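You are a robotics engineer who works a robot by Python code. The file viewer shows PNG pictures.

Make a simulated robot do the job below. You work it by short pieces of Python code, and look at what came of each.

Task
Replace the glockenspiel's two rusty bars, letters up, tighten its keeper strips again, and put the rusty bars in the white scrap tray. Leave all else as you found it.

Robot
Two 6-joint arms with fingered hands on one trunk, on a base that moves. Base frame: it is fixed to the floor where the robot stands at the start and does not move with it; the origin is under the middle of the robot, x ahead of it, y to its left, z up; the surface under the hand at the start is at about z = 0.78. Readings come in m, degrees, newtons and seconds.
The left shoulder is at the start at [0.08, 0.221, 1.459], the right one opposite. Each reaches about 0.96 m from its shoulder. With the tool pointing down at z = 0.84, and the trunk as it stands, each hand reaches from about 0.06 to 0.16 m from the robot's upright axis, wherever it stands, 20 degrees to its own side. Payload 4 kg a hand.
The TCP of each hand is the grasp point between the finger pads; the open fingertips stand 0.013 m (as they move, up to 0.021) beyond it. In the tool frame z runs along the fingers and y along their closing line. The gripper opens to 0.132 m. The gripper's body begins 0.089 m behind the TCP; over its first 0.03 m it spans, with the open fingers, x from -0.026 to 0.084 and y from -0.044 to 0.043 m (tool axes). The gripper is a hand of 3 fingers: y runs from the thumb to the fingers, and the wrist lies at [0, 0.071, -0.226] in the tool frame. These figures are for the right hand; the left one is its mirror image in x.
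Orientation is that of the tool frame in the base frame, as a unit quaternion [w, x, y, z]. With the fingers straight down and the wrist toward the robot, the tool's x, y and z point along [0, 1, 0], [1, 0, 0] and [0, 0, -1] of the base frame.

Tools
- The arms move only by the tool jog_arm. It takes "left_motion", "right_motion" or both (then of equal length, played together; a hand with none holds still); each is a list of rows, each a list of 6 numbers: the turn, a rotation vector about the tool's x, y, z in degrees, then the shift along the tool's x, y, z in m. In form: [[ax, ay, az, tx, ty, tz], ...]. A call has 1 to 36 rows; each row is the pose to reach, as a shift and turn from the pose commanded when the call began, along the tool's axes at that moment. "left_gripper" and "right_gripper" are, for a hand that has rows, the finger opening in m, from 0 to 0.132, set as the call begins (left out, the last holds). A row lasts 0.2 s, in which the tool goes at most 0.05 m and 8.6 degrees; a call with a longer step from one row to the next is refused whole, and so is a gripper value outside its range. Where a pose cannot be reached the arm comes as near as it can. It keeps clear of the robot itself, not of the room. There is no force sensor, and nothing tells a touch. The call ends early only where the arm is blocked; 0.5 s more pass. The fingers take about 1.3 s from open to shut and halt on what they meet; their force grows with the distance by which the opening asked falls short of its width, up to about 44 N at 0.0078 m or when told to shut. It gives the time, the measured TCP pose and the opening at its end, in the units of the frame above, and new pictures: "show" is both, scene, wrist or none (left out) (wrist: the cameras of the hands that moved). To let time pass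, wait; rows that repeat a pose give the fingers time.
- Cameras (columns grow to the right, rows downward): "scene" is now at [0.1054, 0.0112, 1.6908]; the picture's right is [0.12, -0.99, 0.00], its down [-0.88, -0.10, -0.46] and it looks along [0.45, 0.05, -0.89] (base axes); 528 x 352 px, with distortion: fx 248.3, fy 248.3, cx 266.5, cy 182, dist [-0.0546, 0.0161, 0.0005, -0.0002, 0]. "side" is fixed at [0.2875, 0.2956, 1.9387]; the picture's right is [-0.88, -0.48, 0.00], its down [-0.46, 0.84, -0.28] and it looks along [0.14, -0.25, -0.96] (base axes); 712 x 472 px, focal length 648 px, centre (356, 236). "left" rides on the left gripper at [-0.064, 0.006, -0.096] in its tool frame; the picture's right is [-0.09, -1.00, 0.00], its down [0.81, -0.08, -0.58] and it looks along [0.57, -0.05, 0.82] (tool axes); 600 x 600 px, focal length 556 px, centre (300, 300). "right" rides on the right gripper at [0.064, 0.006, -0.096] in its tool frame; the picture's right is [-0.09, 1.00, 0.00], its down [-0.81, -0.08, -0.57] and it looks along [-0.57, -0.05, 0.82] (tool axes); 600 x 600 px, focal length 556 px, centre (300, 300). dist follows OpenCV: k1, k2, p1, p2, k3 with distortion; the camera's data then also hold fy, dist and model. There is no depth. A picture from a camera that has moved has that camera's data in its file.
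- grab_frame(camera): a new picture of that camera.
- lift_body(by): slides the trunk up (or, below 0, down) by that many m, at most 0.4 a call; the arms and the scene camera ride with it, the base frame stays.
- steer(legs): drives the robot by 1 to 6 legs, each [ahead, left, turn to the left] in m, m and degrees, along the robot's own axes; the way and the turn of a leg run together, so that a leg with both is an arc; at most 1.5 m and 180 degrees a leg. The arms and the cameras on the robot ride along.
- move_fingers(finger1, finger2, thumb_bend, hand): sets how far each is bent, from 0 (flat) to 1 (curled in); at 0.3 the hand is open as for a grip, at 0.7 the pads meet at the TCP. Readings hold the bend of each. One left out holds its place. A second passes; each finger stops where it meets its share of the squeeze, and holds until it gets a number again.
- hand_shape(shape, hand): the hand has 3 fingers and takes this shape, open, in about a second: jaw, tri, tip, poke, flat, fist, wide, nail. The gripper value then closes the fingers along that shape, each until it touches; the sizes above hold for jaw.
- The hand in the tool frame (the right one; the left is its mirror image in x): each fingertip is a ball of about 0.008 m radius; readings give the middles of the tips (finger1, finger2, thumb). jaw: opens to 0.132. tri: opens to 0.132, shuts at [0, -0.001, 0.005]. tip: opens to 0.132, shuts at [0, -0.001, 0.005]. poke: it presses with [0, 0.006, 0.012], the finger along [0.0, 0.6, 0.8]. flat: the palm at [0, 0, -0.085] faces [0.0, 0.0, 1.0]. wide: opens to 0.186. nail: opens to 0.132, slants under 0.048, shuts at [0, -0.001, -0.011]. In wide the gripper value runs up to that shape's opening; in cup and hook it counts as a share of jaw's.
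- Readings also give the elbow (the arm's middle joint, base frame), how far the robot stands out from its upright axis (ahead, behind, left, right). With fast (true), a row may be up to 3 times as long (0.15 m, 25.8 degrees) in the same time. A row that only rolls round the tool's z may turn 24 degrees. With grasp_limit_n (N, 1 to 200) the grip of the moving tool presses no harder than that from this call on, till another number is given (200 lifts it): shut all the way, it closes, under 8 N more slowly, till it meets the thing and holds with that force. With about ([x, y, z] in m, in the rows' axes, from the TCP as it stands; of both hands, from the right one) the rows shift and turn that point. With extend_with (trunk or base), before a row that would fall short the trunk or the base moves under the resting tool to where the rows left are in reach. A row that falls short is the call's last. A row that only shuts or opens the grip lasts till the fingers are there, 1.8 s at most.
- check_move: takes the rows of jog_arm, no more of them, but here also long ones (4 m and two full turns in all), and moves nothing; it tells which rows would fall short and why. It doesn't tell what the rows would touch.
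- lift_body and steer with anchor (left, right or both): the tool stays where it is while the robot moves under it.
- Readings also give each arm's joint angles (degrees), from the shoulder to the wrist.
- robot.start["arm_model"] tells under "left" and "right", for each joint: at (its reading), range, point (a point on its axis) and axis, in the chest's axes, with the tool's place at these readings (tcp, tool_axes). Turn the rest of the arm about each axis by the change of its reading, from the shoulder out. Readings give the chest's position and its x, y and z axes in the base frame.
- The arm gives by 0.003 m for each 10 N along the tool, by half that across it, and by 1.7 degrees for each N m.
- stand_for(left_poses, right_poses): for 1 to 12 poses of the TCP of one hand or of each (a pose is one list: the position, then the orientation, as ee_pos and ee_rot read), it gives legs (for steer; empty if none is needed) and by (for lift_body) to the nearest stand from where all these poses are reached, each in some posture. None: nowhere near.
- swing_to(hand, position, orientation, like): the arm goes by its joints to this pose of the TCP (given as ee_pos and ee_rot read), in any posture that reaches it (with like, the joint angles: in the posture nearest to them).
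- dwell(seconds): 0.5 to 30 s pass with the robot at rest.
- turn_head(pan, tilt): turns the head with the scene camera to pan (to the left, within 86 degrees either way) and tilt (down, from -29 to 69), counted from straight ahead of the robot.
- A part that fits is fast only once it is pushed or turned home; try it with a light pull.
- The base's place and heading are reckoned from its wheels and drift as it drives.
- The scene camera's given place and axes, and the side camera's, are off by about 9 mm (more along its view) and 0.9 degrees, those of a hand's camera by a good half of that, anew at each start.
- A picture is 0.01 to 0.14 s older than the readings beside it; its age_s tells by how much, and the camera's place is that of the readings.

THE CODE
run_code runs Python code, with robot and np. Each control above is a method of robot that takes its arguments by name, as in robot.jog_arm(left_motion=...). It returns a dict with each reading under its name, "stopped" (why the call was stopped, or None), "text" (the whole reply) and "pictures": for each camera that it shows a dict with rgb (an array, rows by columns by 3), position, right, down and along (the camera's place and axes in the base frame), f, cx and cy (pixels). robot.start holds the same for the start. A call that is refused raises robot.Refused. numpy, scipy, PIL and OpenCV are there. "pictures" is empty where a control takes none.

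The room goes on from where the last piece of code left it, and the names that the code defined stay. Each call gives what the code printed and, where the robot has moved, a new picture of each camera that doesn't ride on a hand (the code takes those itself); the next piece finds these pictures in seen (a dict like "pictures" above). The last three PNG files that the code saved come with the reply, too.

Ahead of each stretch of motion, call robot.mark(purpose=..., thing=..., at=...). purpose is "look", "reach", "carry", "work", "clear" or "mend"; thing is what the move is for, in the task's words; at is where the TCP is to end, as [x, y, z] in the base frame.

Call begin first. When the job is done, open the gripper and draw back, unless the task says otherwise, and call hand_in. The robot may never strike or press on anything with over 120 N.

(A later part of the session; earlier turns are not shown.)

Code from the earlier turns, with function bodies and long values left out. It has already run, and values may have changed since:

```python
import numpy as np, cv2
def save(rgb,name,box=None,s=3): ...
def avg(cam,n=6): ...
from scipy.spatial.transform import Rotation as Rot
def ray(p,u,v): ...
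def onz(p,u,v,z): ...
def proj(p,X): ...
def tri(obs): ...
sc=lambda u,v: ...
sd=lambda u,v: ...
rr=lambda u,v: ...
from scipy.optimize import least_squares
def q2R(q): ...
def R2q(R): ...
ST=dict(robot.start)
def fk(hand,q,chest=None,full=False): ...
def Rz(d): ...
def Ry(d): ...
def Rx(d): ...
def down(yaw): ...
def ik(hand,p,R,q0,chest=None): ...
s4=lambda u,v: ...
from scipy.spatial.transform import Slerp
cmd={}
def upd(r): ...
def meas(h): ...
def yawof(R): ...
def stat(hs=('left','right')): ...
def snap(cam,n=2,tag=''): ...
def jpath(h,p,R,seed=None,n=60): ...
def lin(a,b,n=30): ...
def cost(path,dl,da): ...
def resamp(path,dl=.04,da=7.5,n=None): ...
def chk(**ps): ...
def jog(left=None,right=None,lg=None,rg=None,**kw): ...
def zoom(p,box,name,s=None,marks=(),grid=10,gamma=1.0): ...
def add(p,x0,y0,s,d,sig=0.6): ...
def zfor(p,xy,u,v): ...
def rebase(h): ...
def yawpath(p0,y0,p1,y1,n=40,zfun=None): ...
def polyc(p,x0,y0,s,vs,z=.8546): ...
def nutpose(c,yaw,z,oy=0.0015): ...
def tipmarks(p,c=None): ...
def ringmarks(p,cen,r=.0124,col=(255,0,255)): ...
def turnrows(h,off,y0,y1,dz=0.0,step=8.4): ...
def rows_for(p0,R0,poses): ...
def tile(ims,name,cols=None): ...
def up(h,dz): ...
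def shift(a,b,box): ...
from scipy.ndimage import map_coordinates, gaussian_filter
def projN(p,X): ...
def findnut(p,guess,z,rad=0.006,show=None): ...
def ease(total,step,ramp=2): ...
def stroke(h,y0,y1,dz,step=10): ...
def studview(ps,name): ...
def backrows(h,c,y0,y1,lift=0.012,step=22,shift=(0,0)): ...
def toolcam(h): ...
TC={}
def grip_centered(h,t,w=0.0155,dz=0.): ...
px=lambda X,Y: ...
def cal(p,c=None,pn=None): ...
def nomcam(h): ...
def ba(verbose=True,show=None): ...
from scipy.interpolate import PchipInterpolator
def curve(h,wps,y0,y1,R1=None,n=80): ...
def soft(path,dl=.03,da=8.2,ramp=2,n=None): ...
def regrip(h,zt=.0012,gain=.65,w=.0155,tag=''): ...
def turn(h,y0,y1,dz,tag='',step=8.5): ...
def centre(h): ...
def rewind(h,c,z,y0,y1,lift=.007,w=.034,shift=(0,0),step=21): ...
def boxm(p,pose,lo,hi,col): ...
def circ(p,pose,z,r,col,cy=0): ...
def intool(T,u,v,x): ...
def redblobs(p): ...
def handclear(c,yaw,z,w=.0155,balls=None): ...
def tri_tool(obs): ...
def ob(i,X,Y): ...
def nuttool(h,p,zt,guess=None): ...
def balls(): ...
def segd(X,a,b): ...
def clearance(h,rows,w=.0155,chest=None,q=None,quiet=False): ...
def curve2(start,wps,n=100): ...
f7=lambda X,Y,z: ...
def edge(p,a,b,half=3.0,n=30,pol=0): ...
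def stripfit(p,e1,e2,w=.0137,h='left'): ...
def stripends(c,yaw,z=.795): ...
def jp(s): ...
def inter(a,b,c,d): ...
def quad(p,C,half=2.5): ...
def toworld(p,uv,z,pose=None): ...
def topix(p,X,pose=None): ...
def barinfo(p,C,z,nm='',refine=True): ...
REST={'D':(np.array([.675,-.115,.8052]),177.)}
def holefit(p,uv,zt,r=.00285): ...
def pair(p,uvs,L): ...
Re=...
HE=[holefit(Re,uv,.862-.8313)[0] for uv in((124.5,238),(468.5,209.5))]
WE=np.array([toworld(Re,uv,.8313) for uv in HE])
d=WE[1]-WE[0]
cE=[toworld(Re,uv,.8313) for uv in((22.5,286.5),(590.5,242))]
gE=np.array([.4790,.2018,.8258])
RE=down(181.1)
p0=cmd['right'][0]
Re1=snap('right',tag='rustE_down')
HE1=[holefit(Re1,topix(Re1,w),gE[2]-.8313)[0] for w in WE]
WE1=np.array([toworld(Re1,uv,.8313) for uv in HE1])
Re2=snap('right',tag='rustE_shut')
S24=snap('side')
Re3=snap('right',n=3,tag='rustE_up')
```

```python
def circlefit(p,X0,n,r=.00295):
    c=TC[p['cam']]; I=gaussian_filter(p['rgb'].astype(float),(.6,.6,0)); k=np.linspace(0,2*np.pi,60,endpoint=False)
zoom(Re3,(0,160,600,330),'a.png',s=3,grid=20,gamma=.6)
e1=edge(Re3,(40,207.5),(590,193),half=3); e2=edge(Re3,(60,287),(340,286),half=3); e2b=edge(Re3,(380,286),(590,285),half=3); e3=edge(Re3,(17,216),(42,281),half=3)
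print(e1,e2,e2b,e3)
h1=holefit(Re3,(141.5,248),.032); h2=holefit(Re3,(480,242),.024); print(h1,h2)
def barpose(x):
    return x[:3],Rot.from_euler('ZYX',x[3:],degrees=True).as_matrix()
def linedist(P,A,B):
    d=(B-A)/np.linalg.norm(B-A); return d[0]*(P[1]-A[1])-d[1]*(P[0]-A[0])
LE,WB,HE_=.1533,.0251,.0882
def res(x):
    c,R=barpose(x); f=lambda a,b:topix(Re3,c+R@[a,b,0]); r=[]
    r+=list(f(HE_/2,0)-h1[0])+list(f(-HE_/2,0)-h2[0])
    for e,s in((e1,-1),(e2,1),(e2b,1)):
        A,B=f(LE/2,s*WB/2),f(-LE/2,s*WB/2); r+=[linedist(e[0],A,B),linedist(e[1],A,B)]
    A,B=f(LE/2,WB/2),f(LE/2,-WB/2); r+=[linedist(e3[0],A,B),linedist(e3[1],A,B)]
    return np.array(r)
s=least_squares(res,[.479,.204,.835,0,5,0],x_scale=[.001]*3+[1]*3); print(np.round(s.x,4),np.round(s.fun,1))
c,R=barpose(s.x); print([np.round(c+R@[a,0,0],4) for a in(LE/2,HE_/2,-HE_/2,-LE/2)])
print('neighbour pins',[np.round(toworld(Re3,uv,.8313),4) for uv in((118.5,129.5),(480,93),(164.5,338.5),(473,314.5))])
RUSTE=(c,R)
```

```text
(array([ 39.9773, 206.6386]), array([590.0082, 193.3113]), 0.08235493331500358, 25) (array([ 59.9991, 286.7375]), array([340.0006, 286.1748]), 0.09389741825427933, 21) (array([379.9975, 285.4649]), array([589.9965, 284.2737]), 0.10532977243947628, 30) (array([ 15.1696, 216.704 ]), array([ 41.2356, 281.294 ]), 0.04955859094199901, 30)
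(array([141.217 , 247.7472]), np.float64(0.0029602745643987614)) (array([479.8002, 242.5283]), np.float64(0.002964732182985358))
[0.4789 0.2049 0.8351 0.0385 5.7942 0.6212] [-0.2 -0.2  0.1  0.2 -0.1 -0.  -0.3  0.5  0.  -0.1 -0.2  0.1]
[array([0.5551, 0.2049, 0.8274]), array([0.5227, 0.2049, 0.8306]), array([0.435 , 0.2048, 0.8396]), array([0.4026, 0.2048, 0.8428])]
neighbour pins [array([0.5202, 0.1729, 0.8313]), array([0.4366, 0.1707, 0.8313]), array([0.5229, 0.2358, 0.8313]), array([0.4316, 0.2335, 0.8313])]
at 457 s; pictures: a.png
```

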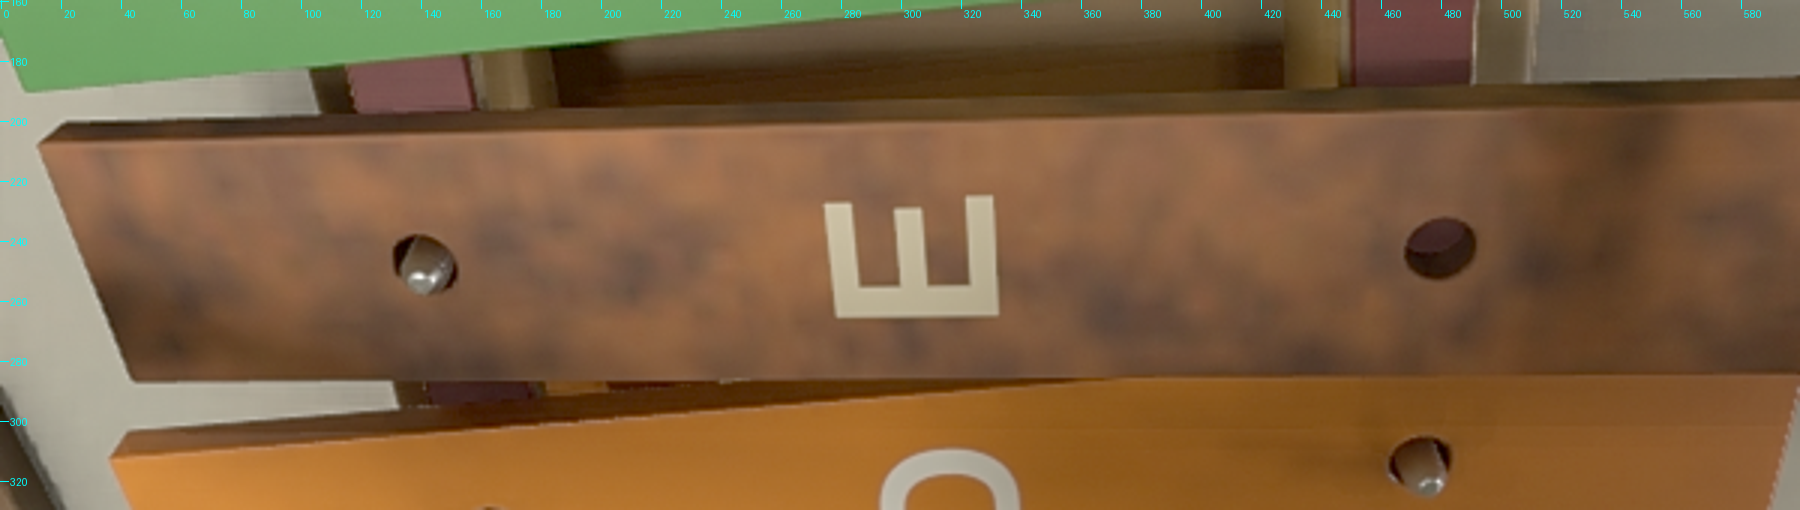

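```python
for ch in(1.35,1.38,1.41,1.44):
    print('chest',ch)
    for nm,p,yaw,w,q7 in(('rustE',(.456,.205,.843),90,.034,70),('rustE up',(.456,.205,.875),90,.034,70),('via',(.58,.25,.885),92,.034,70),('slot',(.509,.205,.843),91,.034,70),('slot up',(.509,.205,.875),91,.034,70),('ribE',(.649,-.03,.806),90,.034,90),
        ('push0',(.638,.29,.801),183,.026,160),('push1',(.635,.34,.801),183,.026,160),('grip',(.609,.462,.795),183,.036,150),('grip up',(.609,.462,.86),183,.036,150)):
        print('  L',nm,end=' '); q=clearance('left',[(np.array(p),down(yaw))],w=w,chest=[.003,0,ch],q=np.array([0,20,0,80,20 if yaw>150 else 40,-80,q7]),quiet=True); print('       ',np.round(q[0]))
```

```text
chest 1.35
  L rustE worst mm 38.5 ('wrist', 0) ik err 0.0
        [   9.    2.    0.  110.   43. -112.   98.]
  L rustE up worst mm 61.6 ('wrist', 0) ik err 0.28
        [   9.    3.    0.  114.   45. -115.  102.]
  L via worst mm 46.7 ('fore', 0) ik err 0.0
        [  12.   22.    0.   89.   43. -113.   97.]
  L slot worst mm 41.0 ('wrist', 0) ik err 0.0
        [   8.   10.    0.  100.   43. -109.   98.]
  L slot up worst mm 64.1 ('wrist', 0) ik err 0.0
        [   8.   11.    0.  104.   44. -113.  102.]
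  L ribE worst mm 200.0 ('fore', 0) ik err 0.0
        [-17.  37.   0.  52.  39. -78. 103.]
  L push0 worst mm 28.1 ('fore', 0) ik err 0.59
        [  9.  18.   0.  82.   6. -60. 172.]
  L push1 worst mm -6.4 ('fore', 0) ik err 0.0
        [ 14.  19.   0.  81.   8. -60. 168.]
  L grip worst mm -0.9 ('fore', 0) ik err 0.0
        [ 28.  22.   0.  75.  18. -61. 152.]
  L grip up worst mm 26.9 ('fore', 0) ik err 0.0
        [ 28.  23.   0.  84.  16. -71. 155.]
chest 1.38
  L rustE worst mm 38.5 ('wrist', 0) ik err 0.0
        [   9.    1.    0.  106.   42. -108.   95.]
  L rustE up worst mm 62.0 ('wrist', 0) ik err 0.0
        [   9.    2.    0.  110.   43. -112.   98.]
  L via worst mm 55.7 ('fore', 0) ik err 0.0
        [  12.   21.    0.   86.   42. -109.   94.]
  L slot worst mm 41.0 ('wrist', 0) ik err 0.0
        [   8.    9.    0.   97.   42. -106.   95.]
  L slot up worst mm 64.1 ('wrist', 0) ik err 0.0
        [   8.   10.    0.  101.   43. -110.   99.]
  L ribE worst mm 209.7 ('fore', 0) ik err 0.0
        [-17.  39.   0.  44.  40. -74.  99.]
  L push0 worst mm 30.5 ('wrist', 0) ik err 0.45
        [  8.  18.   0.  77.   6. -55. 172.]
  L push1 worst mm -3.2 ('fore', 0) ik err 0.0
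        [ 14.  19.   0.  76.   8. -55. 167.]
  L grip worst mm 4.8 ('fore', 0) ik err 0.0
        [ 28.  22.   0.  70.  19. -56. 150.]
  L grip up worst mm 35.9 ('fore', 0) ik err 0.0
        [ 28.  22.   0.  80.  17. -66. 154.]
chest 1.41
  L rustE worst mm 38.5 ('wrist', 0) ik err 0.0
        [   9.    0.    0.  101.   41. -105.   91.]
  L rustE up worst mm 62.0 ('wrist', 0) ik err 0.0
        [   9.    1.    0.  106.   42. -109.   95.]
  L via worst mm 64.7 ('fore', 0) ik err 0.0
        [  12.   21.    0.   82.   41. -106.   91.]
  L slot worst mm 41.0 ('wrist', 0) ik err 0.0
        [   8.    8.    0.   92.   41. -102.   92.]
  L slot up worst mm 64.1 ('wrist', 0) ik err 0.0
        [   8.    9.    0.   97.   42. -106.   95.]
  L ribE worst mm 224.7 ('fore', 0) ik err 0.0
        [-17.  42.   0.  34.  42. -68.  94.]
  L push0 worst mm 31.4 ('wrist', 0) ik err 0.32
        [  8.  18.   0.  72.   5. -50. 172.]
  L push1 worst mm 0.2 ('fore', 0) ik err 0.0
        [ 14.  19.   0.  70.   9. -50. 166.]
  L grip worst mm 11.9 ('fore', 0) ik err 0.0
        [ 28.  23.   0.  64.  20. -51. 148.]
  L grip up worst mm 45.1 ('fore', 0) ik err 0.0
        [ 28.  22.   0.  76.  18. -62. 152.]
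chest 1.44
  L rustE worst mm 38.5 ('wrist', 0) ik err 0.0
        [   9.    0.    0.   97.   40. -101.   88.]
  L rustE up worst mm 62.0 ('wrist', 0) ik err 0.0
        [   9.    0.    0.  102.   41. -105.   91.]
  L via worst mm 67.2 ('fing', 0) ik err 0.0
        [  12.   20.    0.   77.   40. -102.   88.]
  L slot worst mm 41.0 ('wrist', 0) ik err 0.0
        [  8.   8.   0.  87.  40. -98.  88.]
  L slot up worst mm 64.1 ('wrist', 0) ik err 0.0
        [   8.    8.    0.   92.   41. -102.   92.]
  L ribE worst mm 253.4 ('fore', 0) ik err 0.27
        [-17.  50.   0.  12.  47. -58.  83.]
  L push0 worst mm 32.5 ('wrist', 0) ik err 0.18
        [  8.  19.   0.  65.   5. -45. 172.]
  L push1 worst mm 3.9 ('fore', 0) ik err 0.0
        [ 14.  20.   0.  64.  10. -45. 165.]
  L grip worst mm 20.4 ('fore', 0) ik err 0.0
        [ 28.  24.   0.  56.  22. -45. 145.]
  L grip up worst mm 54.5 ('fore', 0) ik err 0.0
        [ 28.  22.   0.  71.  19. -57. 150.]
at 457 s; pictures: none, as the robot has not moved
```

```python
for ch in(1.41,1.425,1.45,1.47,1.49):
    print('chest',ch)
    for nm,p,yaw,w,q7 in(('ribE',(.649,-.035,.806),90,.034,90),('push0',(.606,.27,.801),93,.034,70),('push1',(.603,.325,.801),93,.034,70),('mid',(.612,.42,.84),130,.036,110),('grip',(.609,.458,.796),183,.036,150),('grip up',(.609,.458,.86),183,.036,150),('slot',(.507,.205,.843),91,.034,70)):
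        print('  L',nm,end=' '); q=clearance('left',[(np.array(p),down(yaw))],w=w,chest=[.003,0,ch],q=np.array([0,20,0,80,20 if yaw>150 else 40,-80,q7]),quiet=True); print('       ',np.round(q[0]))
```

```text
chest 1.41
  L ribE worst mm 228.6 ('fore', 0) ik err 0.0
        [-18.  42.   0.  33.  42. -67.  93.]
  L push0 worst mm 10.8 ('fore', 0) ik err 0.0
        [ 13.  26.   0.  59.  39. -93.  79.]
  L push1 worst mm -0.8 ('fore', 0) ik err 0.0
        [ 19.  29.   0.  55.  38. -95.  74.]
  L mid worst mm 42.8 ('fore', 0) ik err 0.0
        [ 28.  28.   0.  63.  39. -83. 100.]
  L grip worst mm 9.9 ('fore', 0) ik err 0.0
        [ 27.  22.   0.  64.  20. -51. 148.]
  L grip up worst mm 43.6 ('fore', 0) ik err 0.0
        [ 27.  22.   0.  76.  17. -62. 153.]
  L slot worst mm 40.8 ('wrist', 0) ik err 0.0
        [   8.    8.    0.   93.   41. -102.   92.]
chest 1.425
  L ribE worst mm 241.8 ('fore', 0) ik err 0.0
        [-18.  46.   0.  23.  44. -63.  89.]
  L push0 worst mm 14.3 ('fore', 0) ik err 0.0
        [ 13.  27.   0.  55.  39. -91.  77.]
  L push1 worst mm 4.4 ('fore', 0) ik err 0.0
        [ 19.  30.   0.  51.  38. -93.  72.]
  L mid worst mm 48.8 ('fore', 0) ik err 0.0
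        [ 28.  28.   0.  60.  39. -81.  98.]
  L grip worst mm 13.9 ('fore', 0) ik err 0.0
        [ 27.  23.   0.  61.  21. -48. 147.]
  L grip up worst mm 48.2 ('fore', 0) ik err 0.0
        [ 27.  22.   0.  74.  18. -59. 152.]
  L slot worst mm 40.8 ('wrist', 0) ik err 0.0
        [   8.    8.    0.   90.   40. -100.   90.]
chest 1.45
  L ribE worst mm 257.5 ('fore', 0) ik err 0.79
        [-18.  49.   0.  12.  47. -56.  82.]
  L push0 worst mm 20.6 ('fore', 0) ik err 0.0
        [ 13.  29.   0.  48.  39. -86.  74.]
  L push1 worst mm 13.7 ('fore', 0) ik err 0.0
        [ 19.  32.   0.  43.  38. -88.  68.]
  L mid worst mm 59.2 ('fore', 0) ik err 0.0
        [ 28.  29.   0.  54.  40. -77.  95.]
  L grip worst mm 21.4 ('fore', 0) ik err 0.0
        [ 27.  24.   0.  54.  22. -44. 144.]
  L grip up worst mm 56.0 ('fore', 0) ik err 0.0
        [ 27.  22.   0.  69.  19. -55. 150.]
  L slot worst mm 40.8 ('wrist', 0) ik err 0.0
        [  8.   8.   0.  86.  40. -97.  87.]
chest 1.47
  L ribE worst mm 258.9 ('fore', 0) ik err 1.67
        [-18.  47.   0.  12.  48. -53.  80.]
  L push0 worst mm 26.3 ('fore', 0) ik err 0.0
        [ 13.  31.   0.  41.  40. -83.  71.]
  L push1 worst mm 22.2 ('fore', 0) ik err 0.0
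        [ 19.  35.   0.  34.  38. -84.  65.]
  L mid worst mm 66.7 ('fore', 0) ik err 0.0
        [ 28.  30.   0.  49.  41. -74.  92.]
  L grip worst mm 28.0 ('fore', 0) ik err 0.0
        [ 27.  26.   0.  48.  24. -40. 142.]
  L grip up worst mm 62.1 ('fore', 0) ik err 0.0
        [ 27.  22.   0.  65.  20. -52. 149.]
  L slot worst mm 40.8 ('wrist', 0) ik err 0.0
        [  8.   8.   0.  82.  40. -95.  85.]
chest 1.49
  L ribE worst mm 260.2 ('fore', 0) ik err 2.6
        [-18.  46.   0.  12.  50. -51.  78.]
  L push0 worst mm 33.1 ('fore', 0) ik err 0.0
        [ 13.  34.   0.  31.  40. -78.  67.]
  L push1 worst mm 35.2 ('fore', 0) ik err 0.0
        [ 19.  42.   0.  17.  40. -76.  58.]
  L mid worst mm 71.9 ('block', 0) ik err 0.0
        [ 28.  32.   0.  42.  42. -70.  89.]
  L grip worst mm 32.2 ('wrist', 0) ik err 0.0
        [ 27.  28.   0.  41.  27. -35. 138.]
  L grip up worst mm 63.8 ('wrist', 0) ik err 0.0
        [ 27.  23.   0.  61.  21. -48. 147.]
  L slot worst mm 40.8 ('wrist', 0) ik err 0.0
        [  8.   8.   0.  78.  40. -92.  83.]
at 457 s; pictures: none, as the robot has not moved
```

```python
def curve3(poses,n=120):
    P_=np.array([p for p,_ in poses]); Rs=Rot.from_matrix([R for _,R in poses])
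    ang=np.degrees((Rs[1:]*Rs[:-1].inv()).magnitude())
    d=np.r_[0,np.cumsum(np.maximum(np.linalg.norm(np.diff(P_,axis=0),axis=1)/.03,ang/8.2)+1e-6)]; d/=d[-1]
    f=PchipInterpolator(d,P_); sl=Slerp(d,Rs)
    return [(f(s),sl(min(s,1.)).as_matrix()) for s in np.linspace(0,1,n)]
def lean(yaw,a,b=0):
    """tool down at this yaw, turned by a about its x and b about its y"""
    return down(yaw)@Rot.from_rotvec(np.radians([a,b,0])).as_matrix()
def ride(by):
    upd(robot.lift_body(by=by))
    for h in('left','right'): cmd[h]=(cmd[h][0]+[0,0,by],cmd[h][1])
l0=(cmd['left'][0]+[0,0,.06],cmd['left'][1]); r0=(cmd['right'][0]+[0,0,.06],cmd['right'][1])
hE2=np.array([.456,.2052,.868])
pl=curve3([l0,(np.array([.625,.31,.915]),Rot.from_rotvec(Rot.from_matrix(l0[1]@down(90).T).as_rotvec()*.6).as_matrix()@down(90)),(np.array([.56,.235,.888]),down(90)),(np.array([.49,.208,.878]),down(90)),(hE2,down(90))])
rowsL=[l0]*3+soft(pl,dl=.022,ramp=3)
rowsR=soft(curve2([*r0[0],181.1],[(.483,.05,.96,175),(.49,-.225,1.038,165)]),dl=.04,ramp=2)
print(len(rowsL),len(rowsR))
qs=clearance('left',rowsL,w=.034,chest=[.003,0,1.41],quiet=True); print(np.round([q[5] for q in qs]))
qr=np.array(ST['right_joint angles']); out=[]
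for i,q in enumerate(qs):
    qr,e=ik('right',*rowsR[min(i,len(rowsR)-1)],qr,[.003,0,1.41]); JL=fk('left',q,[.003,0,1.41],True)[2]; JR=fk('right',qr,[.003,0,1.41],True)[2]
    out.append(round(float(segd(np.array([JR[5]]),JL[3],JL[5])[0]),3))
print(out,np.round(qr),e)
```

```text
20 14
worst mm 56.4 ('wrist', 19) ik err 0.0
[-107. -107. -107. -107. -107. -107. -106. -106. -105. -106. -106. -107.
 -107. -108. -108. -108. -108. -108. -108. -108.]
[0.163, 0.185, 0.218, 0.249, 0.278, 0.307, 0.335, 0.363, 0.391, 0.421, 0.451, 0.482, 0.502, 0.511, 0.508, 0.505, 0.504, 0.505, 0.506, 0.507] [  -3.    7.    0.  130.  -11.  -98. -168.] 1.865391982703533e-11
at 457 s; pictures: none, as the robot has not moved
```

```python
robot.mark(purpose='mend',thing='rusty E bar slipped: right hand draws back, left hand comes to grip it across its width',at=[.456,.205,.843])
ride(.06)
rowsR=soft(curve2([*r0[0],181.1],[(.483,.05,.96,173),(.495,-.225,1.038,160)]),dl=.04,ramp=2)
r=chk(left=rowsL,right=rowsR+[rowsR[-1]]*(len(rowsL)-len(rowsR)))
if 'every row' in r['text']:
    jog(left=rowsL,right=rowsR,lg=.033); stat()
    Lr=snap('left',n=3,tag='rustE_hoverL'); Ro=snap('right',tag='observer'); S25=snap('side'); print(balls(),ST['left_fingertips'])
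    zoom(Lr,(0,0,600,600),'a.png',s=2,grid=50,gamma=.7); zoom(Ro,(0,0,600,600),'b.png',s=1,grid=50,gamma=.7)
```

```text
every row is in reach
left fingertips at the last pose, as now bent (base frame): [[0.466, 0.226, 0.863], [0.442, 0.227, 0.863], [0.454, 0.184, 0.864]]
right fingertips at the last pose, as now bent (base frame): [[0.415, -0.208, 1.036], [0.424, -0.185, 1.036], [0.573, -0.252, 1.038]]
left p [0.4544 0.2071 0.8686] yaw 89.9 z [ 0.002  0.004 -1.   ] w 0.0331 bend [0.6, 0.6, 0.6] q [8.4, -0.1, 0.0, 106.6, 41.6, -107.9, 94.3]
    meas-cmd mm [-1.6  1.9  0.6] deg [ 0.2 -0.1 -0.1]
right p [ 0.4965 -0.2256  1.0385] yaw 160.2 z [ 0.0016  0.0012 -1.    ] w 0.143 bend [0.24, 0.24, 0.3] q [-3.2, 7.3, 0.0, 129.4, -14.8, -98.7, -164.2]
    meas-cmd mm [ 1.5 -0.6  0.5] deg [ 0.1 -0.1  0.2]
t 463.1 chest [0.0021, 0.0001, 1.4093] base [0.0001, -0.0014, -0.0]
[(207.9, 396.6), (234.4, 411.7)] [[-0.0128, 0.0237, 0.004], [0.0122, 0.0238, 0.0048], [-0.0004, -0.0258, 0.0048]]
at 463 s; pictures: scene, side, a.png, b.png
```

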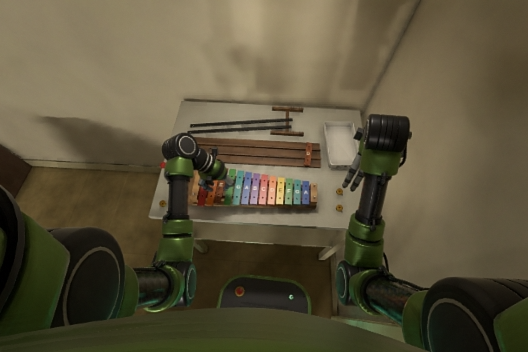

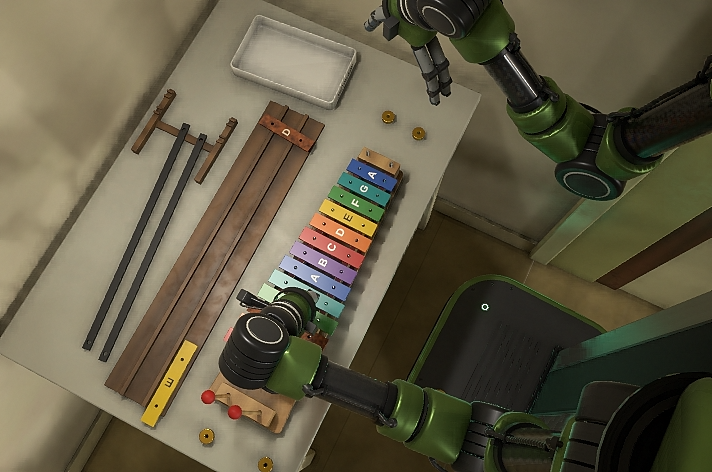

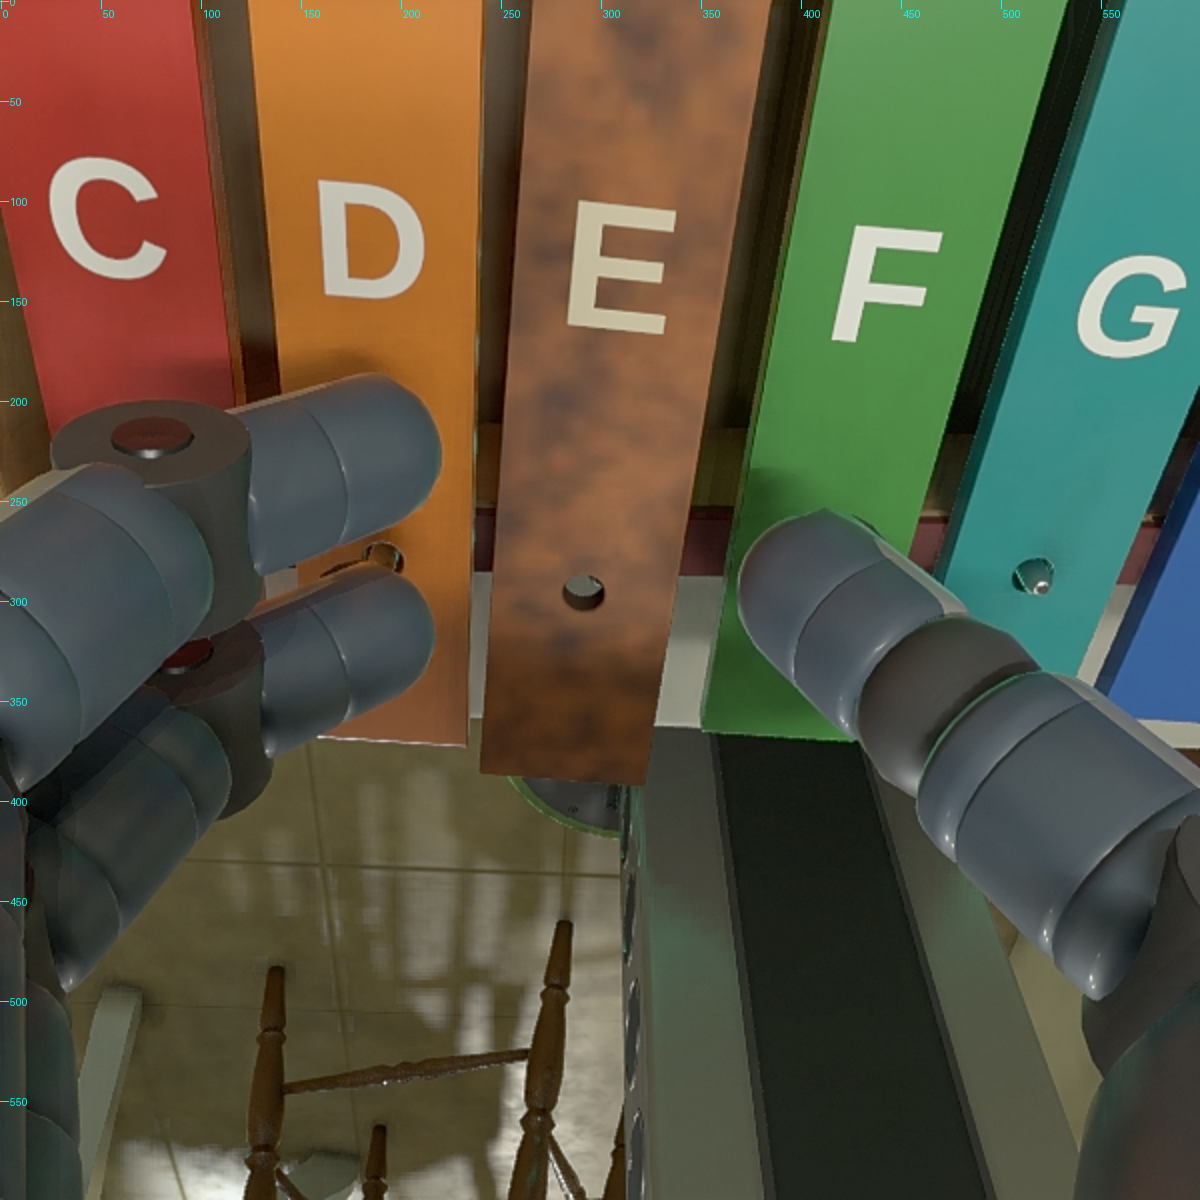

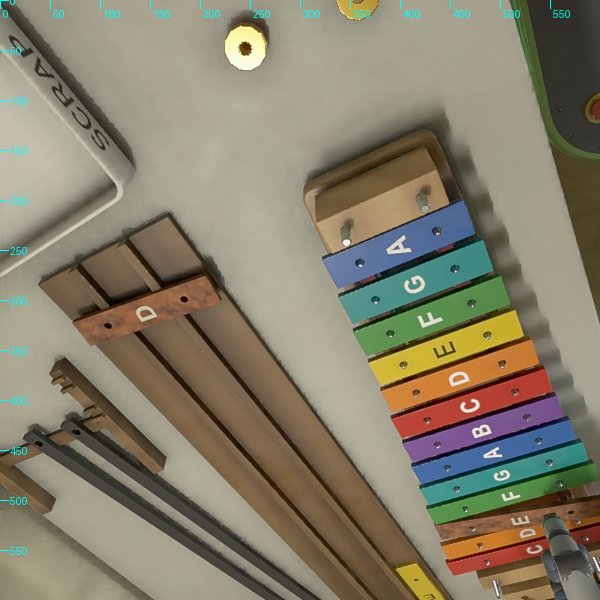

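```python
def fitbar(p,x0,edges=(),pts=(),L=LE,fix=None):
    """edges: (a,b,kind) kind '+'/'-' long sides (local y), 'F'/'N' ends; pts: (uv,(a,b))"""
    E=[(edge(p,a,b,half=3),k) for a,b,k in edges]
    def res(x):
        c,R=barpose(x); f=lambda a,b:topix(p,c+R@[a,b,0]); r=[]
        for uv,ab in pts: r+=list(f(*ab)-np.array(uv))
        for e,k in E:
            A,B={'+':(f(.02,WB/2),f(-.02,WB/2)),'-':(f(.02,-WB/2),f(-.02,-WB/2)),'F':(f(L/2,WB/2),f(L/2,-WB/2)),'N':(f(-L/2,WB/2),f(-L/2,-WB/2))}[k]
            r+=[linedist(e[0],A,B),linedist(e[1],A,B)]
        for i,(v,w) in (fix or {}).items(): r.append((x[i]-v)*w)
        return np.array(r)
    s=least_squares(res,x0,x_scale=[.001]*3+[1]*3); print(np.round(s.x,4),np.round(s.fun,1),[round(e[2],2) for e,k in E]); return barpose(s.x)
hn=holefit(Lr,(292,296),.028)[0]
c,R=fitbar(Lr,[.479,.204,.835,0,5,0],[((265,10),(241,380),'+'),((384.5,10),(324,385),'-'),((246,386.5),(318,392),'N')],[(hn,(-HE_/2,0))],fix={5:(0.3,1)})
print([np.round(c+R@[a,0,0],4) for a in(HE_/2,0,-.022,-HE_/2,-LE/2)])
cD,RD_=fitbar(Lr,[.479,.235,.8313,0,0,0],[((124,10),(138,185),'+'),((240.5,10),(233.5,365),'-'),((165,368.5),(228,372.5),'N')],L=.1625,fix={5:(0,2)})
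cF,RF_=fitbar(Lr,[.479,.172,.8313,0,0,0],[((413,10),(371,235),'+'),((531,10),(460,265),'-'),((357,365.5),(420,370),'N')],L=.1484,fix={5:(0,2)})
```

```text
[ 0.48    0.2033  0.8356 -0.2554  5.7732  0.1038] [-0.  -0.1 -0.   0.1  0.  -0.1 -0.3  0.2 -0.2] [0.17, 0.11, 0.3]
[array([0.5239, 0.2031, 0.8311]), array([0.48  , 0.2033, 0.8356]), array([0.4581, 0.2034, 0.8378]), array([0.4361, 0.2035, 0.84  ]), array([0.4037, 0.2037, 0.8433])]
[ 0.4797  0.2333  0.8303  1.4164  1.3065 -0.005 ] [-0.  0.  0. -0. -0.  0. -0.] [0.1, 0.28, 0.31]
[0.4801 0.1706 0.8308 0.9861 0.9858 0.0135] [-0.   0.   0.  -0.   0.1 -0.1  0. ] [0.07, 0.08, 0.13]
at 463 s; pictures: none, as the robot has not moved
```

```python
gE2=np.array([.4565,.2044,.8435]); RE2=down(89.8)
robot.mark(purpose='mend',thing='rusty E bar: grip across its width',at=gE2.tolist())
p0=cmd['left'][0]
jog(left=[(p0+(gE2-p0)*np.array([a,a,b]),RE2) for a,b in((.5,.22),(.9,.55),(1,.8),(1,.94),(1,1))])
Lr1=snap('left',tag='rustE_downL'); stat(('left',)); print(ST['left_fingertips'])
jog(left=[(gE2,RE2)]*4,lg=.018)
Lr2=snap('left',tag='rustE_shutL'); stat(('left',)); print(ST['left_fingertips'])
tile([zoom(p,(100,100,500,500),None,s=2,grid=50,gamma=.7) for p in(Lr1,Lr2)],'a.png')
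```

```text
left p [0.4545 0.2054 0.8454] yaw 89.8 z [ 0.004  0.004 -1.   ] w 0.0337 bend [0.6, 0.6, 0.6] q [8.2, -0.5, 0.0, 103.4, 41.0, -105.0, 91.8]
    meas-cmd mm [-2.   1.   1.9] deg [ 0.2 -0.2 -0. ]
t 464.3 chest [0.0018, -0.0005, 1.4096] base [0.0001, -0.0014, -0.0]
[[-0.0128, 0.0237, 0.004], [0.0122, 0.0238, 0.0048], [0.001, -0.0246, 0.0038]]
left p [0.4538 0.2053 0.846 ] yaw 89.9 z [ 0.002  0.006 -1.   ] w 0.0186 bend [0.65, 0.65, 0.64] q [8.2, -0.6, 0.0, 103.2, 40.9, -104.9, 91.7]
    meas-cmd mm [-2.7  0.9  2.5] deg [ 0.3 -0.1  0.1]
t 466.1 chest [0.0021, -0.0003, 1.4095] base [0.0001, -0.0014, -0.0]
[[-0.0118, 0.017, 0.0048], [0.0117, 0.0163, 0.004], [0.0001, -0.018, 0.0042]]
at 466 s; pictures: scene, side, a.png
```

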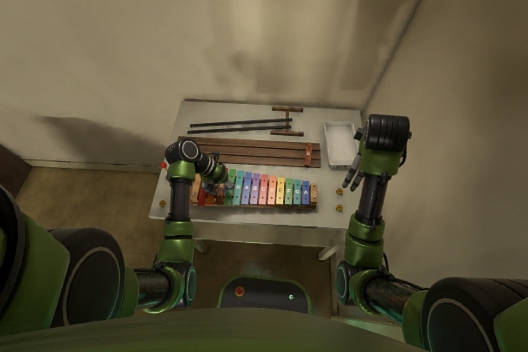

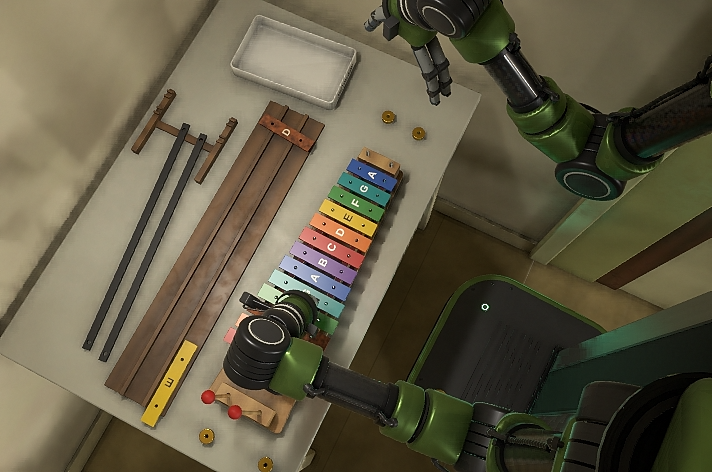

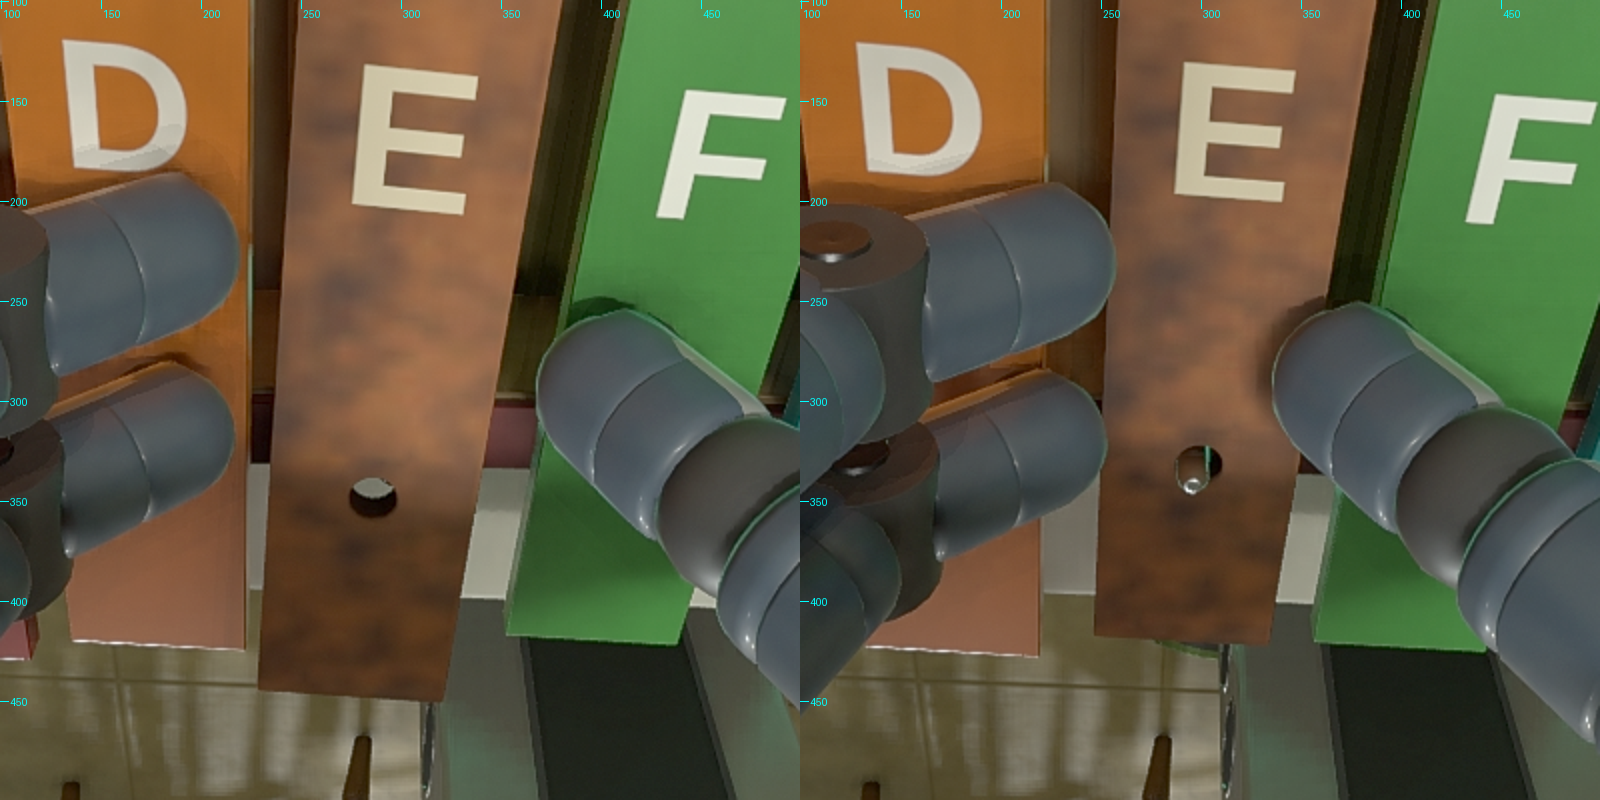

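```python
TH=np.array([0,-.082,-.0005])
def rpose(tip,yaw=181,b=-25): R=lean(yaw,0,b); return (np.array(tip)-R@TH,R)
def armgap(ql,qr,ch=None):
    Pl,Al,JL=fk('left',ql,ch,True); Pr,Ar,JR=fk('right',qr,ch,True)
    def segs(P_,A,J): return [('upper',J[1],J[3],.06),('fore',J[3],J[5],.05),('wrist',J[5],J[5]+1e-6,.065),('neck',J[5],P_+A@[0,0,-.11],.045)]
    best=(9,)
    for n1,a,b,r1 in segs(Pl,Al,JL):
        X=np.array([a+(b-a)*s for s in np.linspace(0,1,15)])
        for n2,c,d,r2 in segs(Pr,Ar,JR):
            g=segd(X,c,d).min()-r1-r2
            if g<best[0]: best=(round(float(g),3),n1,n2)
    return best
Lp=(np.array([.498,.2036,.851]),lean(91,0,-12)); print(Lp[1][:,2])
ql=clearance('left',[Lp],w=.034,quiet=True)[0]; print(np.round(ql))
for yaw in(181,170,195):
  for b in(-15,-25,-35):
    g=rpose((.4106,.2025,.838),yaw,b); qr,e=ik('right',*g,np.array([-60,5,0,110,-20,-70,-120.])); print(yaw,b,np.round(g[0],3),np.round(qr),round(e,2),armgap(ql,qr),np.round(fk('right',qr,None,True)[2][3],3),np.round(fk('right',qr,None,True)[2][5],3))
```

```text
[ 0.2079  0.0036 -0.9781]
worst mm 42.2 ('wrist', 0) ik err 0.0
[  8.  -1.   0. 103.  41. -95.  85.]
181 -15 [0.329 0.201 0.838] [ -64.    4.    0.   95.  -31.  -70. -109.] 0.0 (-0.012, 'fore', 'wrist') [ 0.106 -0.166  1.038] [0.259 0.142 1.055]
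181 -25 [0.329 0.201 0.838] [ -61.   -1.    0.   99.  -27.  -60. -105.] 0.0 (0.024, 'fore', 'wrist') [ 0.092 -0.196  1.034] [0.26  0.105 1.042]
181 -35 [0.329 0.201 0.838] [ -58.   -5.    0.  100.  -24.  -48. -101.] 0.0 (0.06, 'fore', 'wrist') [ 0.078 -0.221  1.033] [0.26  0.071 1.022]
170 -15 [0.33  0.217 0.838] [-66.   8.   0.  91. -36. -77. -96.] 0.0 (-0.043, 'fore', 'wrist') [ 0.112 -0.143  1.043] [0.25  0.172 1.055]
170 -25 [0.33  0.217 0.838] [-65.   2.   0.  95. -36. -67. -91.] 0.0 (-0.008, 'fore', 'wrist') [ 0.099 -0.177  1.036] [0.244 0.135 1.042]
170 -35 [0.33  0.217 0.838] [-64.  -3.   0.  97. -36. -57. -83.] 0.0 (0.026, 'fore', 'wrist') [ 0.086 -0.207  1.033] [0.238 0.102 1.022]
195 -15 [0.331 0.181 0.838] [ -59.    1.    0.   99.  -20.  -62. -127.] 0.0 (0.025, 'fore', 'wrist') [ 0.1   -0.187  1.035] [0.278 0.107 1.055]
195 -25 [0.331 0.181 0.838] [ -54.   -3.    0.  101.  -11.  -53. -128.] 0.0 (0.059, 'neck', 'neck') [ 0.088 -0.209  1.033] [0.288 0.071 1.042]
195 -35 [0.331 0.182 0.838] [ -50.   -6.    0.  101.   -1.  -44. -132.] 0.0 (0.065, 'neck', 'neck') [ 0.076 -0.225  1.033] [0.296 0.038 1.022]
at 466 s; pictures: none, as the robot has not moved
```

```python
Lp=(np.array([.498,.2036,.8492]),lean(91,0,-12))
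gR=rpose((.4106,.2025,.852),195,-25)
r0=cmd['right']; l0=cmd['left']
pr=curve3([r0,(np.array([.41,-.06,.98]),lean(175,0,-8)),(np.array([.34,.12,.90]),lean(191,0,-21)),(gR[0]+[0,-.004,.012],gR[1]),gR])
rowsR=soft(pr,dl=.035,ramp=3)
rowsL=[l0]+soft(curve3([l0,(l0[0]+[.002,0,.008],l0[1]),(np.array([.48,.2038,.853]),lean(90.5,0,-7)),Lp]),dl=.012,da=4,ramp=2)
print(len(rowsR),len(rowsL)); rowsL+=[rowsL[-1]]*(len(rowsR)-len(rowsL))
qs=clearance('left',rowsL,w=.034,quiet=True); qr=np.array(ST['right_joint angles']); G=[]
for q,g in zip(qs,rowsR): qr,e=ik('right',*g,qr); G.append(armgap(q,qr)[0])
print(G,[round((p+R@TH)[2],3) for p,R in rowsR])
r=chk(left=rowsL,right=rowsR)
if 'every row' in r['text'] and min(G)>.03:
    robot.mark(purpose='mend',thing='rusty E bar: right thumb to its near end to tip it up',at=gR[0].tolist())
    jog(left=rowsL,right=rowsR,lg=.034); stat()
    Lr3=snap('left',n=3,tag='seesaw0'); Rr3=snap('right',n=3,tag='seesaw0'); print(ST['right_fingertips'],balls())
    zoom(Lr3,(0,0,600,600),'a.png',s=2,grid=50,gamma=.7); zoom(Rr3,(0,0,600,600),'b.png',s=1,grid=50,gamma=.7)
```

```text
17 8
worst mm 39.3 ('wrist', 0) ik err 0.0
[0.322, 0.321, 0.319, 0.307, 0.279, 0.253, 0.227, 0.203, 0.179, 0.157, 0.135, 0.114, 0.091, 0.071, 0.059, 0.058, 0.058] [np.float64(1.036), np.float64(1.031), np.float64(1.024), np.float64(1.014), np.float64(1.004), np.float64(0.993), np.float64(0.982), np.float64(0.97), np.float64(0.957), np.float64(0.945), np.float64(0.932), np.float64(0.918), np.float64(0.903), np.float64(0.887), np.float64(0.874), np.float64(0.86), np.float64(0.852)]
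every row is in reach
left fingertips at the last pose, as now bent (base frame): [[0.509, 0.222, 0.847], [0.485, 0.221, 0.842], [0.498, 0.187, 0.845]]
right fingertips at the last pose, as now bent (base frame): [[0.256, 0.151, 0.845], [0.251, 0.172, 0.855], [0.411, 0.203, 0.852]]
left p [0.4966 0.2055 0.8491] yaw 91.0 z [ 0.2147  0.0097 -0.9766] w 0.0349 bend [0.6, 0.6, 0.59] q [8.3, -1.7, 0.0, 104.3, 41.0, -94.9, 84.6]
    meas-cmd mm [-1.4  1.9 -0.1] deg [ 0.4 -0.4 -0. ]
right p [0.3315 0.1816 0.8533] yaw -164.9 z [-0.1137  0.4069 -0.9064] w 0.143 bend [0.24, 0.24, 0.3] q [-54.5, -3.6, 0.0, 104.1, -11.0, -55.7, -128.9]
    meas-cmd mm [0.2 0.1 1.8] deg [-0.1  0.2  0.1]
t 470.1 chest [0.0025, 0.0019, 1.4094] base [0.0001, -0.0014, -0.0]
[[0.0116, 0.0804, 0.0024], [-0.0119, 0.0808, 0.002], [0.0, -0.0821, -0.0003]] [(207.9, 396.6), (234.4, 411.7)]
at 470 s; pictures: scene, side, a.png, b.png
```

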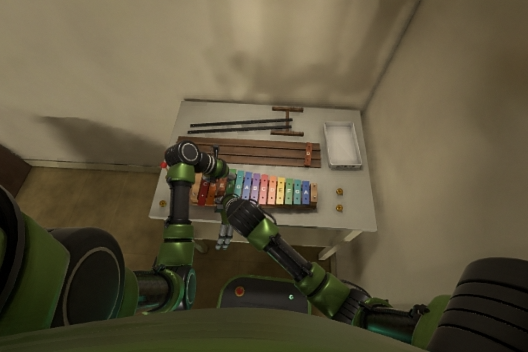

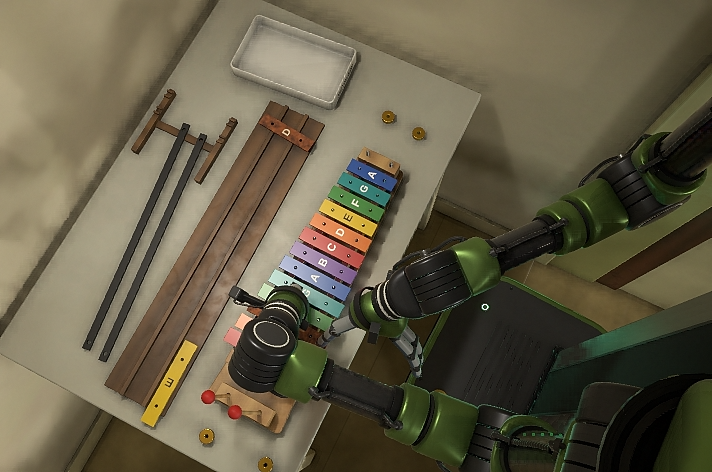

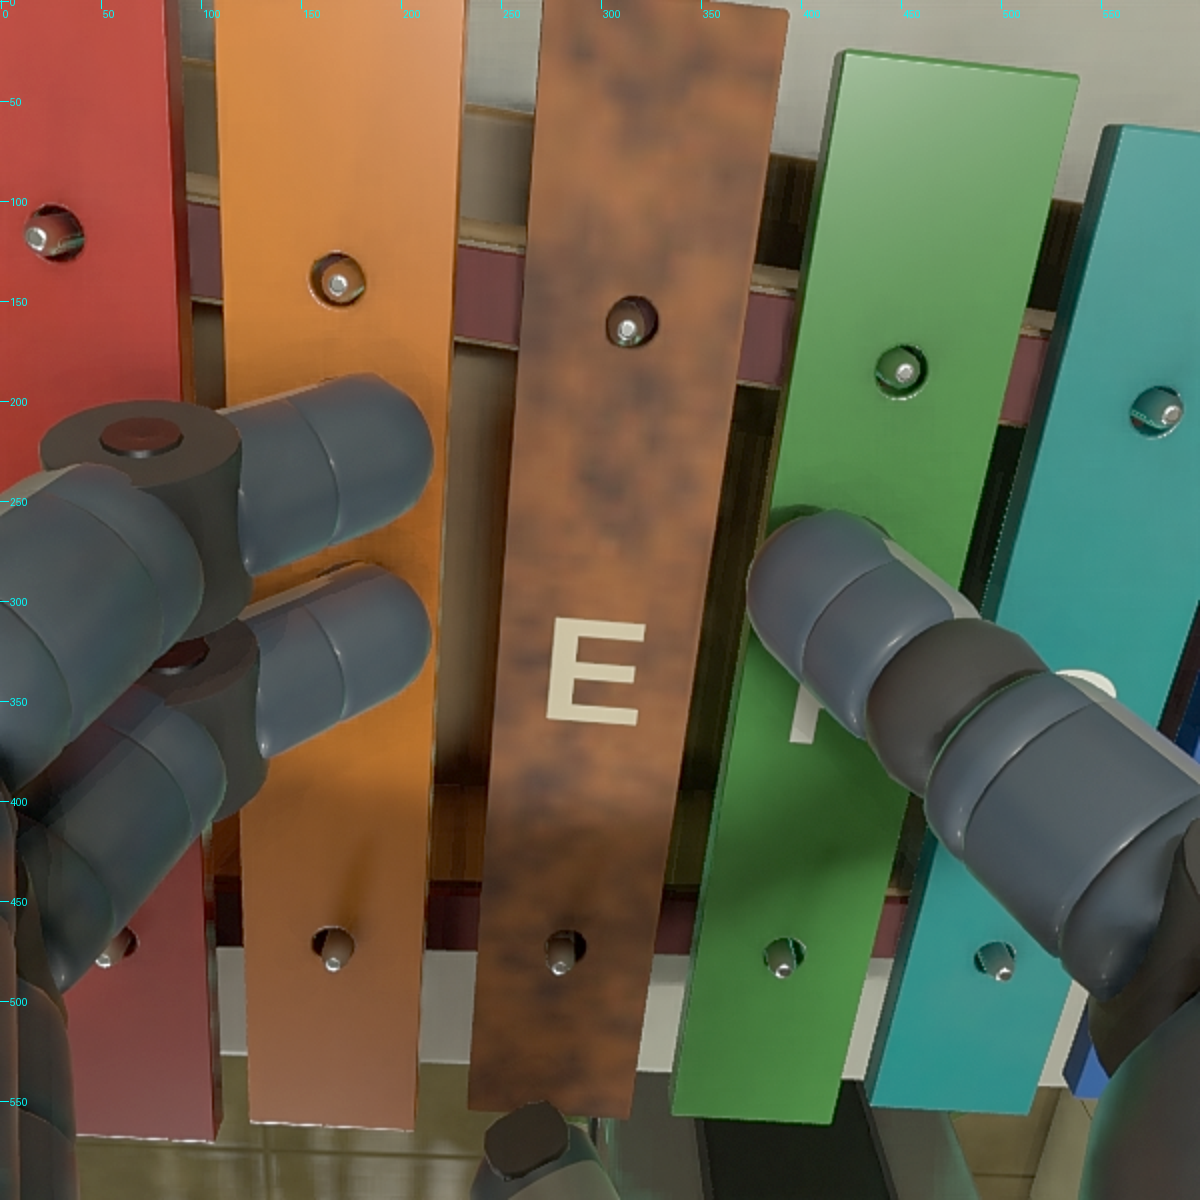

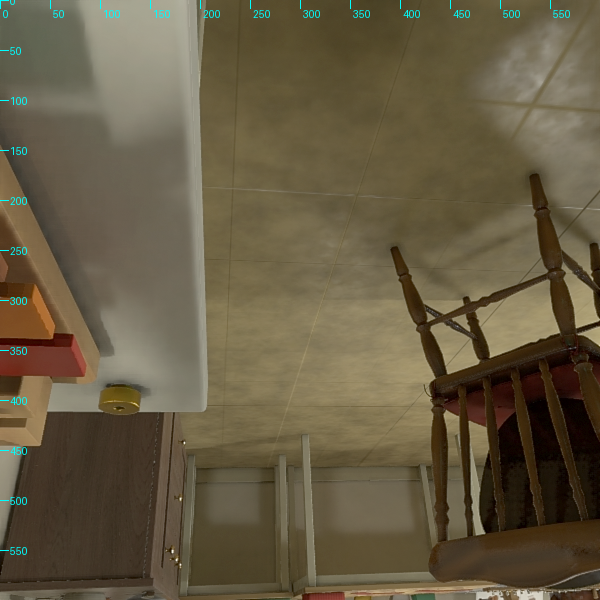

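```python
h1=holefit(Lr3,(316,160.5),.022)[0]
c,R=fitbar(Lr3,[.48,.202,.8313,1,0,0],[((269.5,10),(235,545),'+'),((393,15),(316,550),'-'),((357,1.5),(390,4.5),'F'),((290,557),(311,558.5),'N')],[((316,160.3),(HE_/2,0)),((283,473),(-HE_/2,0))],fix={5:(0,1)})
print([np.round(c+R@[a,0,0],4) for a in(HE_/2,.019,0,-HE_/2,-LE/2)])
tip=cmd['right'][0]+cmd['right'][1]@TH
k=np.linspace(0,6.28,24); o=cmd['left'][0]+cmd['left'][1]@TC['left']['position']; d=(tip-o)/np.linalg.norm(tip-o); u=np.cross(d,[0,0,1]); u/=np.linalg.norm(u); v=np.cross(d,u)
mk=[tuple(topix(Lr3,tip+.0083*(u*np.cos(a)+v*np.sin(a)))) for a in k]+[(*topix(Lr3,tip),(0,255,0))]
zoom(Lr3,(200,450,380,600),'a.png',s=6,grid=10,gamma=.6,marks=mk)
S26=snap('side',n=3); zoom(S26,(305,315,365,365),'b.png',s=14,grid=10,gamma=.6,marks=[tuple(proj(cal(S26),tip))])
```

```text
[ 0.4793  0.1997  0.8312  1.2409  0.2508 -0.0222] [ 0.2  0.  -0.3 -0.  -0.1  0.3 -0.1 -0.1  0.1 -0.1 -0.1  0.  -0. ] [0.13, 0.13, 0.18, 0.2]
[array([0.5234, 0.2007, 0.831 ]), array([0.4983, 0.2001, 0.8311]), array([0.4793, 0.1997, 0.8312]), array([0.4352, 0.1987, 0.8314]), array([0.4027, 0.198 , 0.8315])]
at 470 s; pictures: a.png, b.png
```

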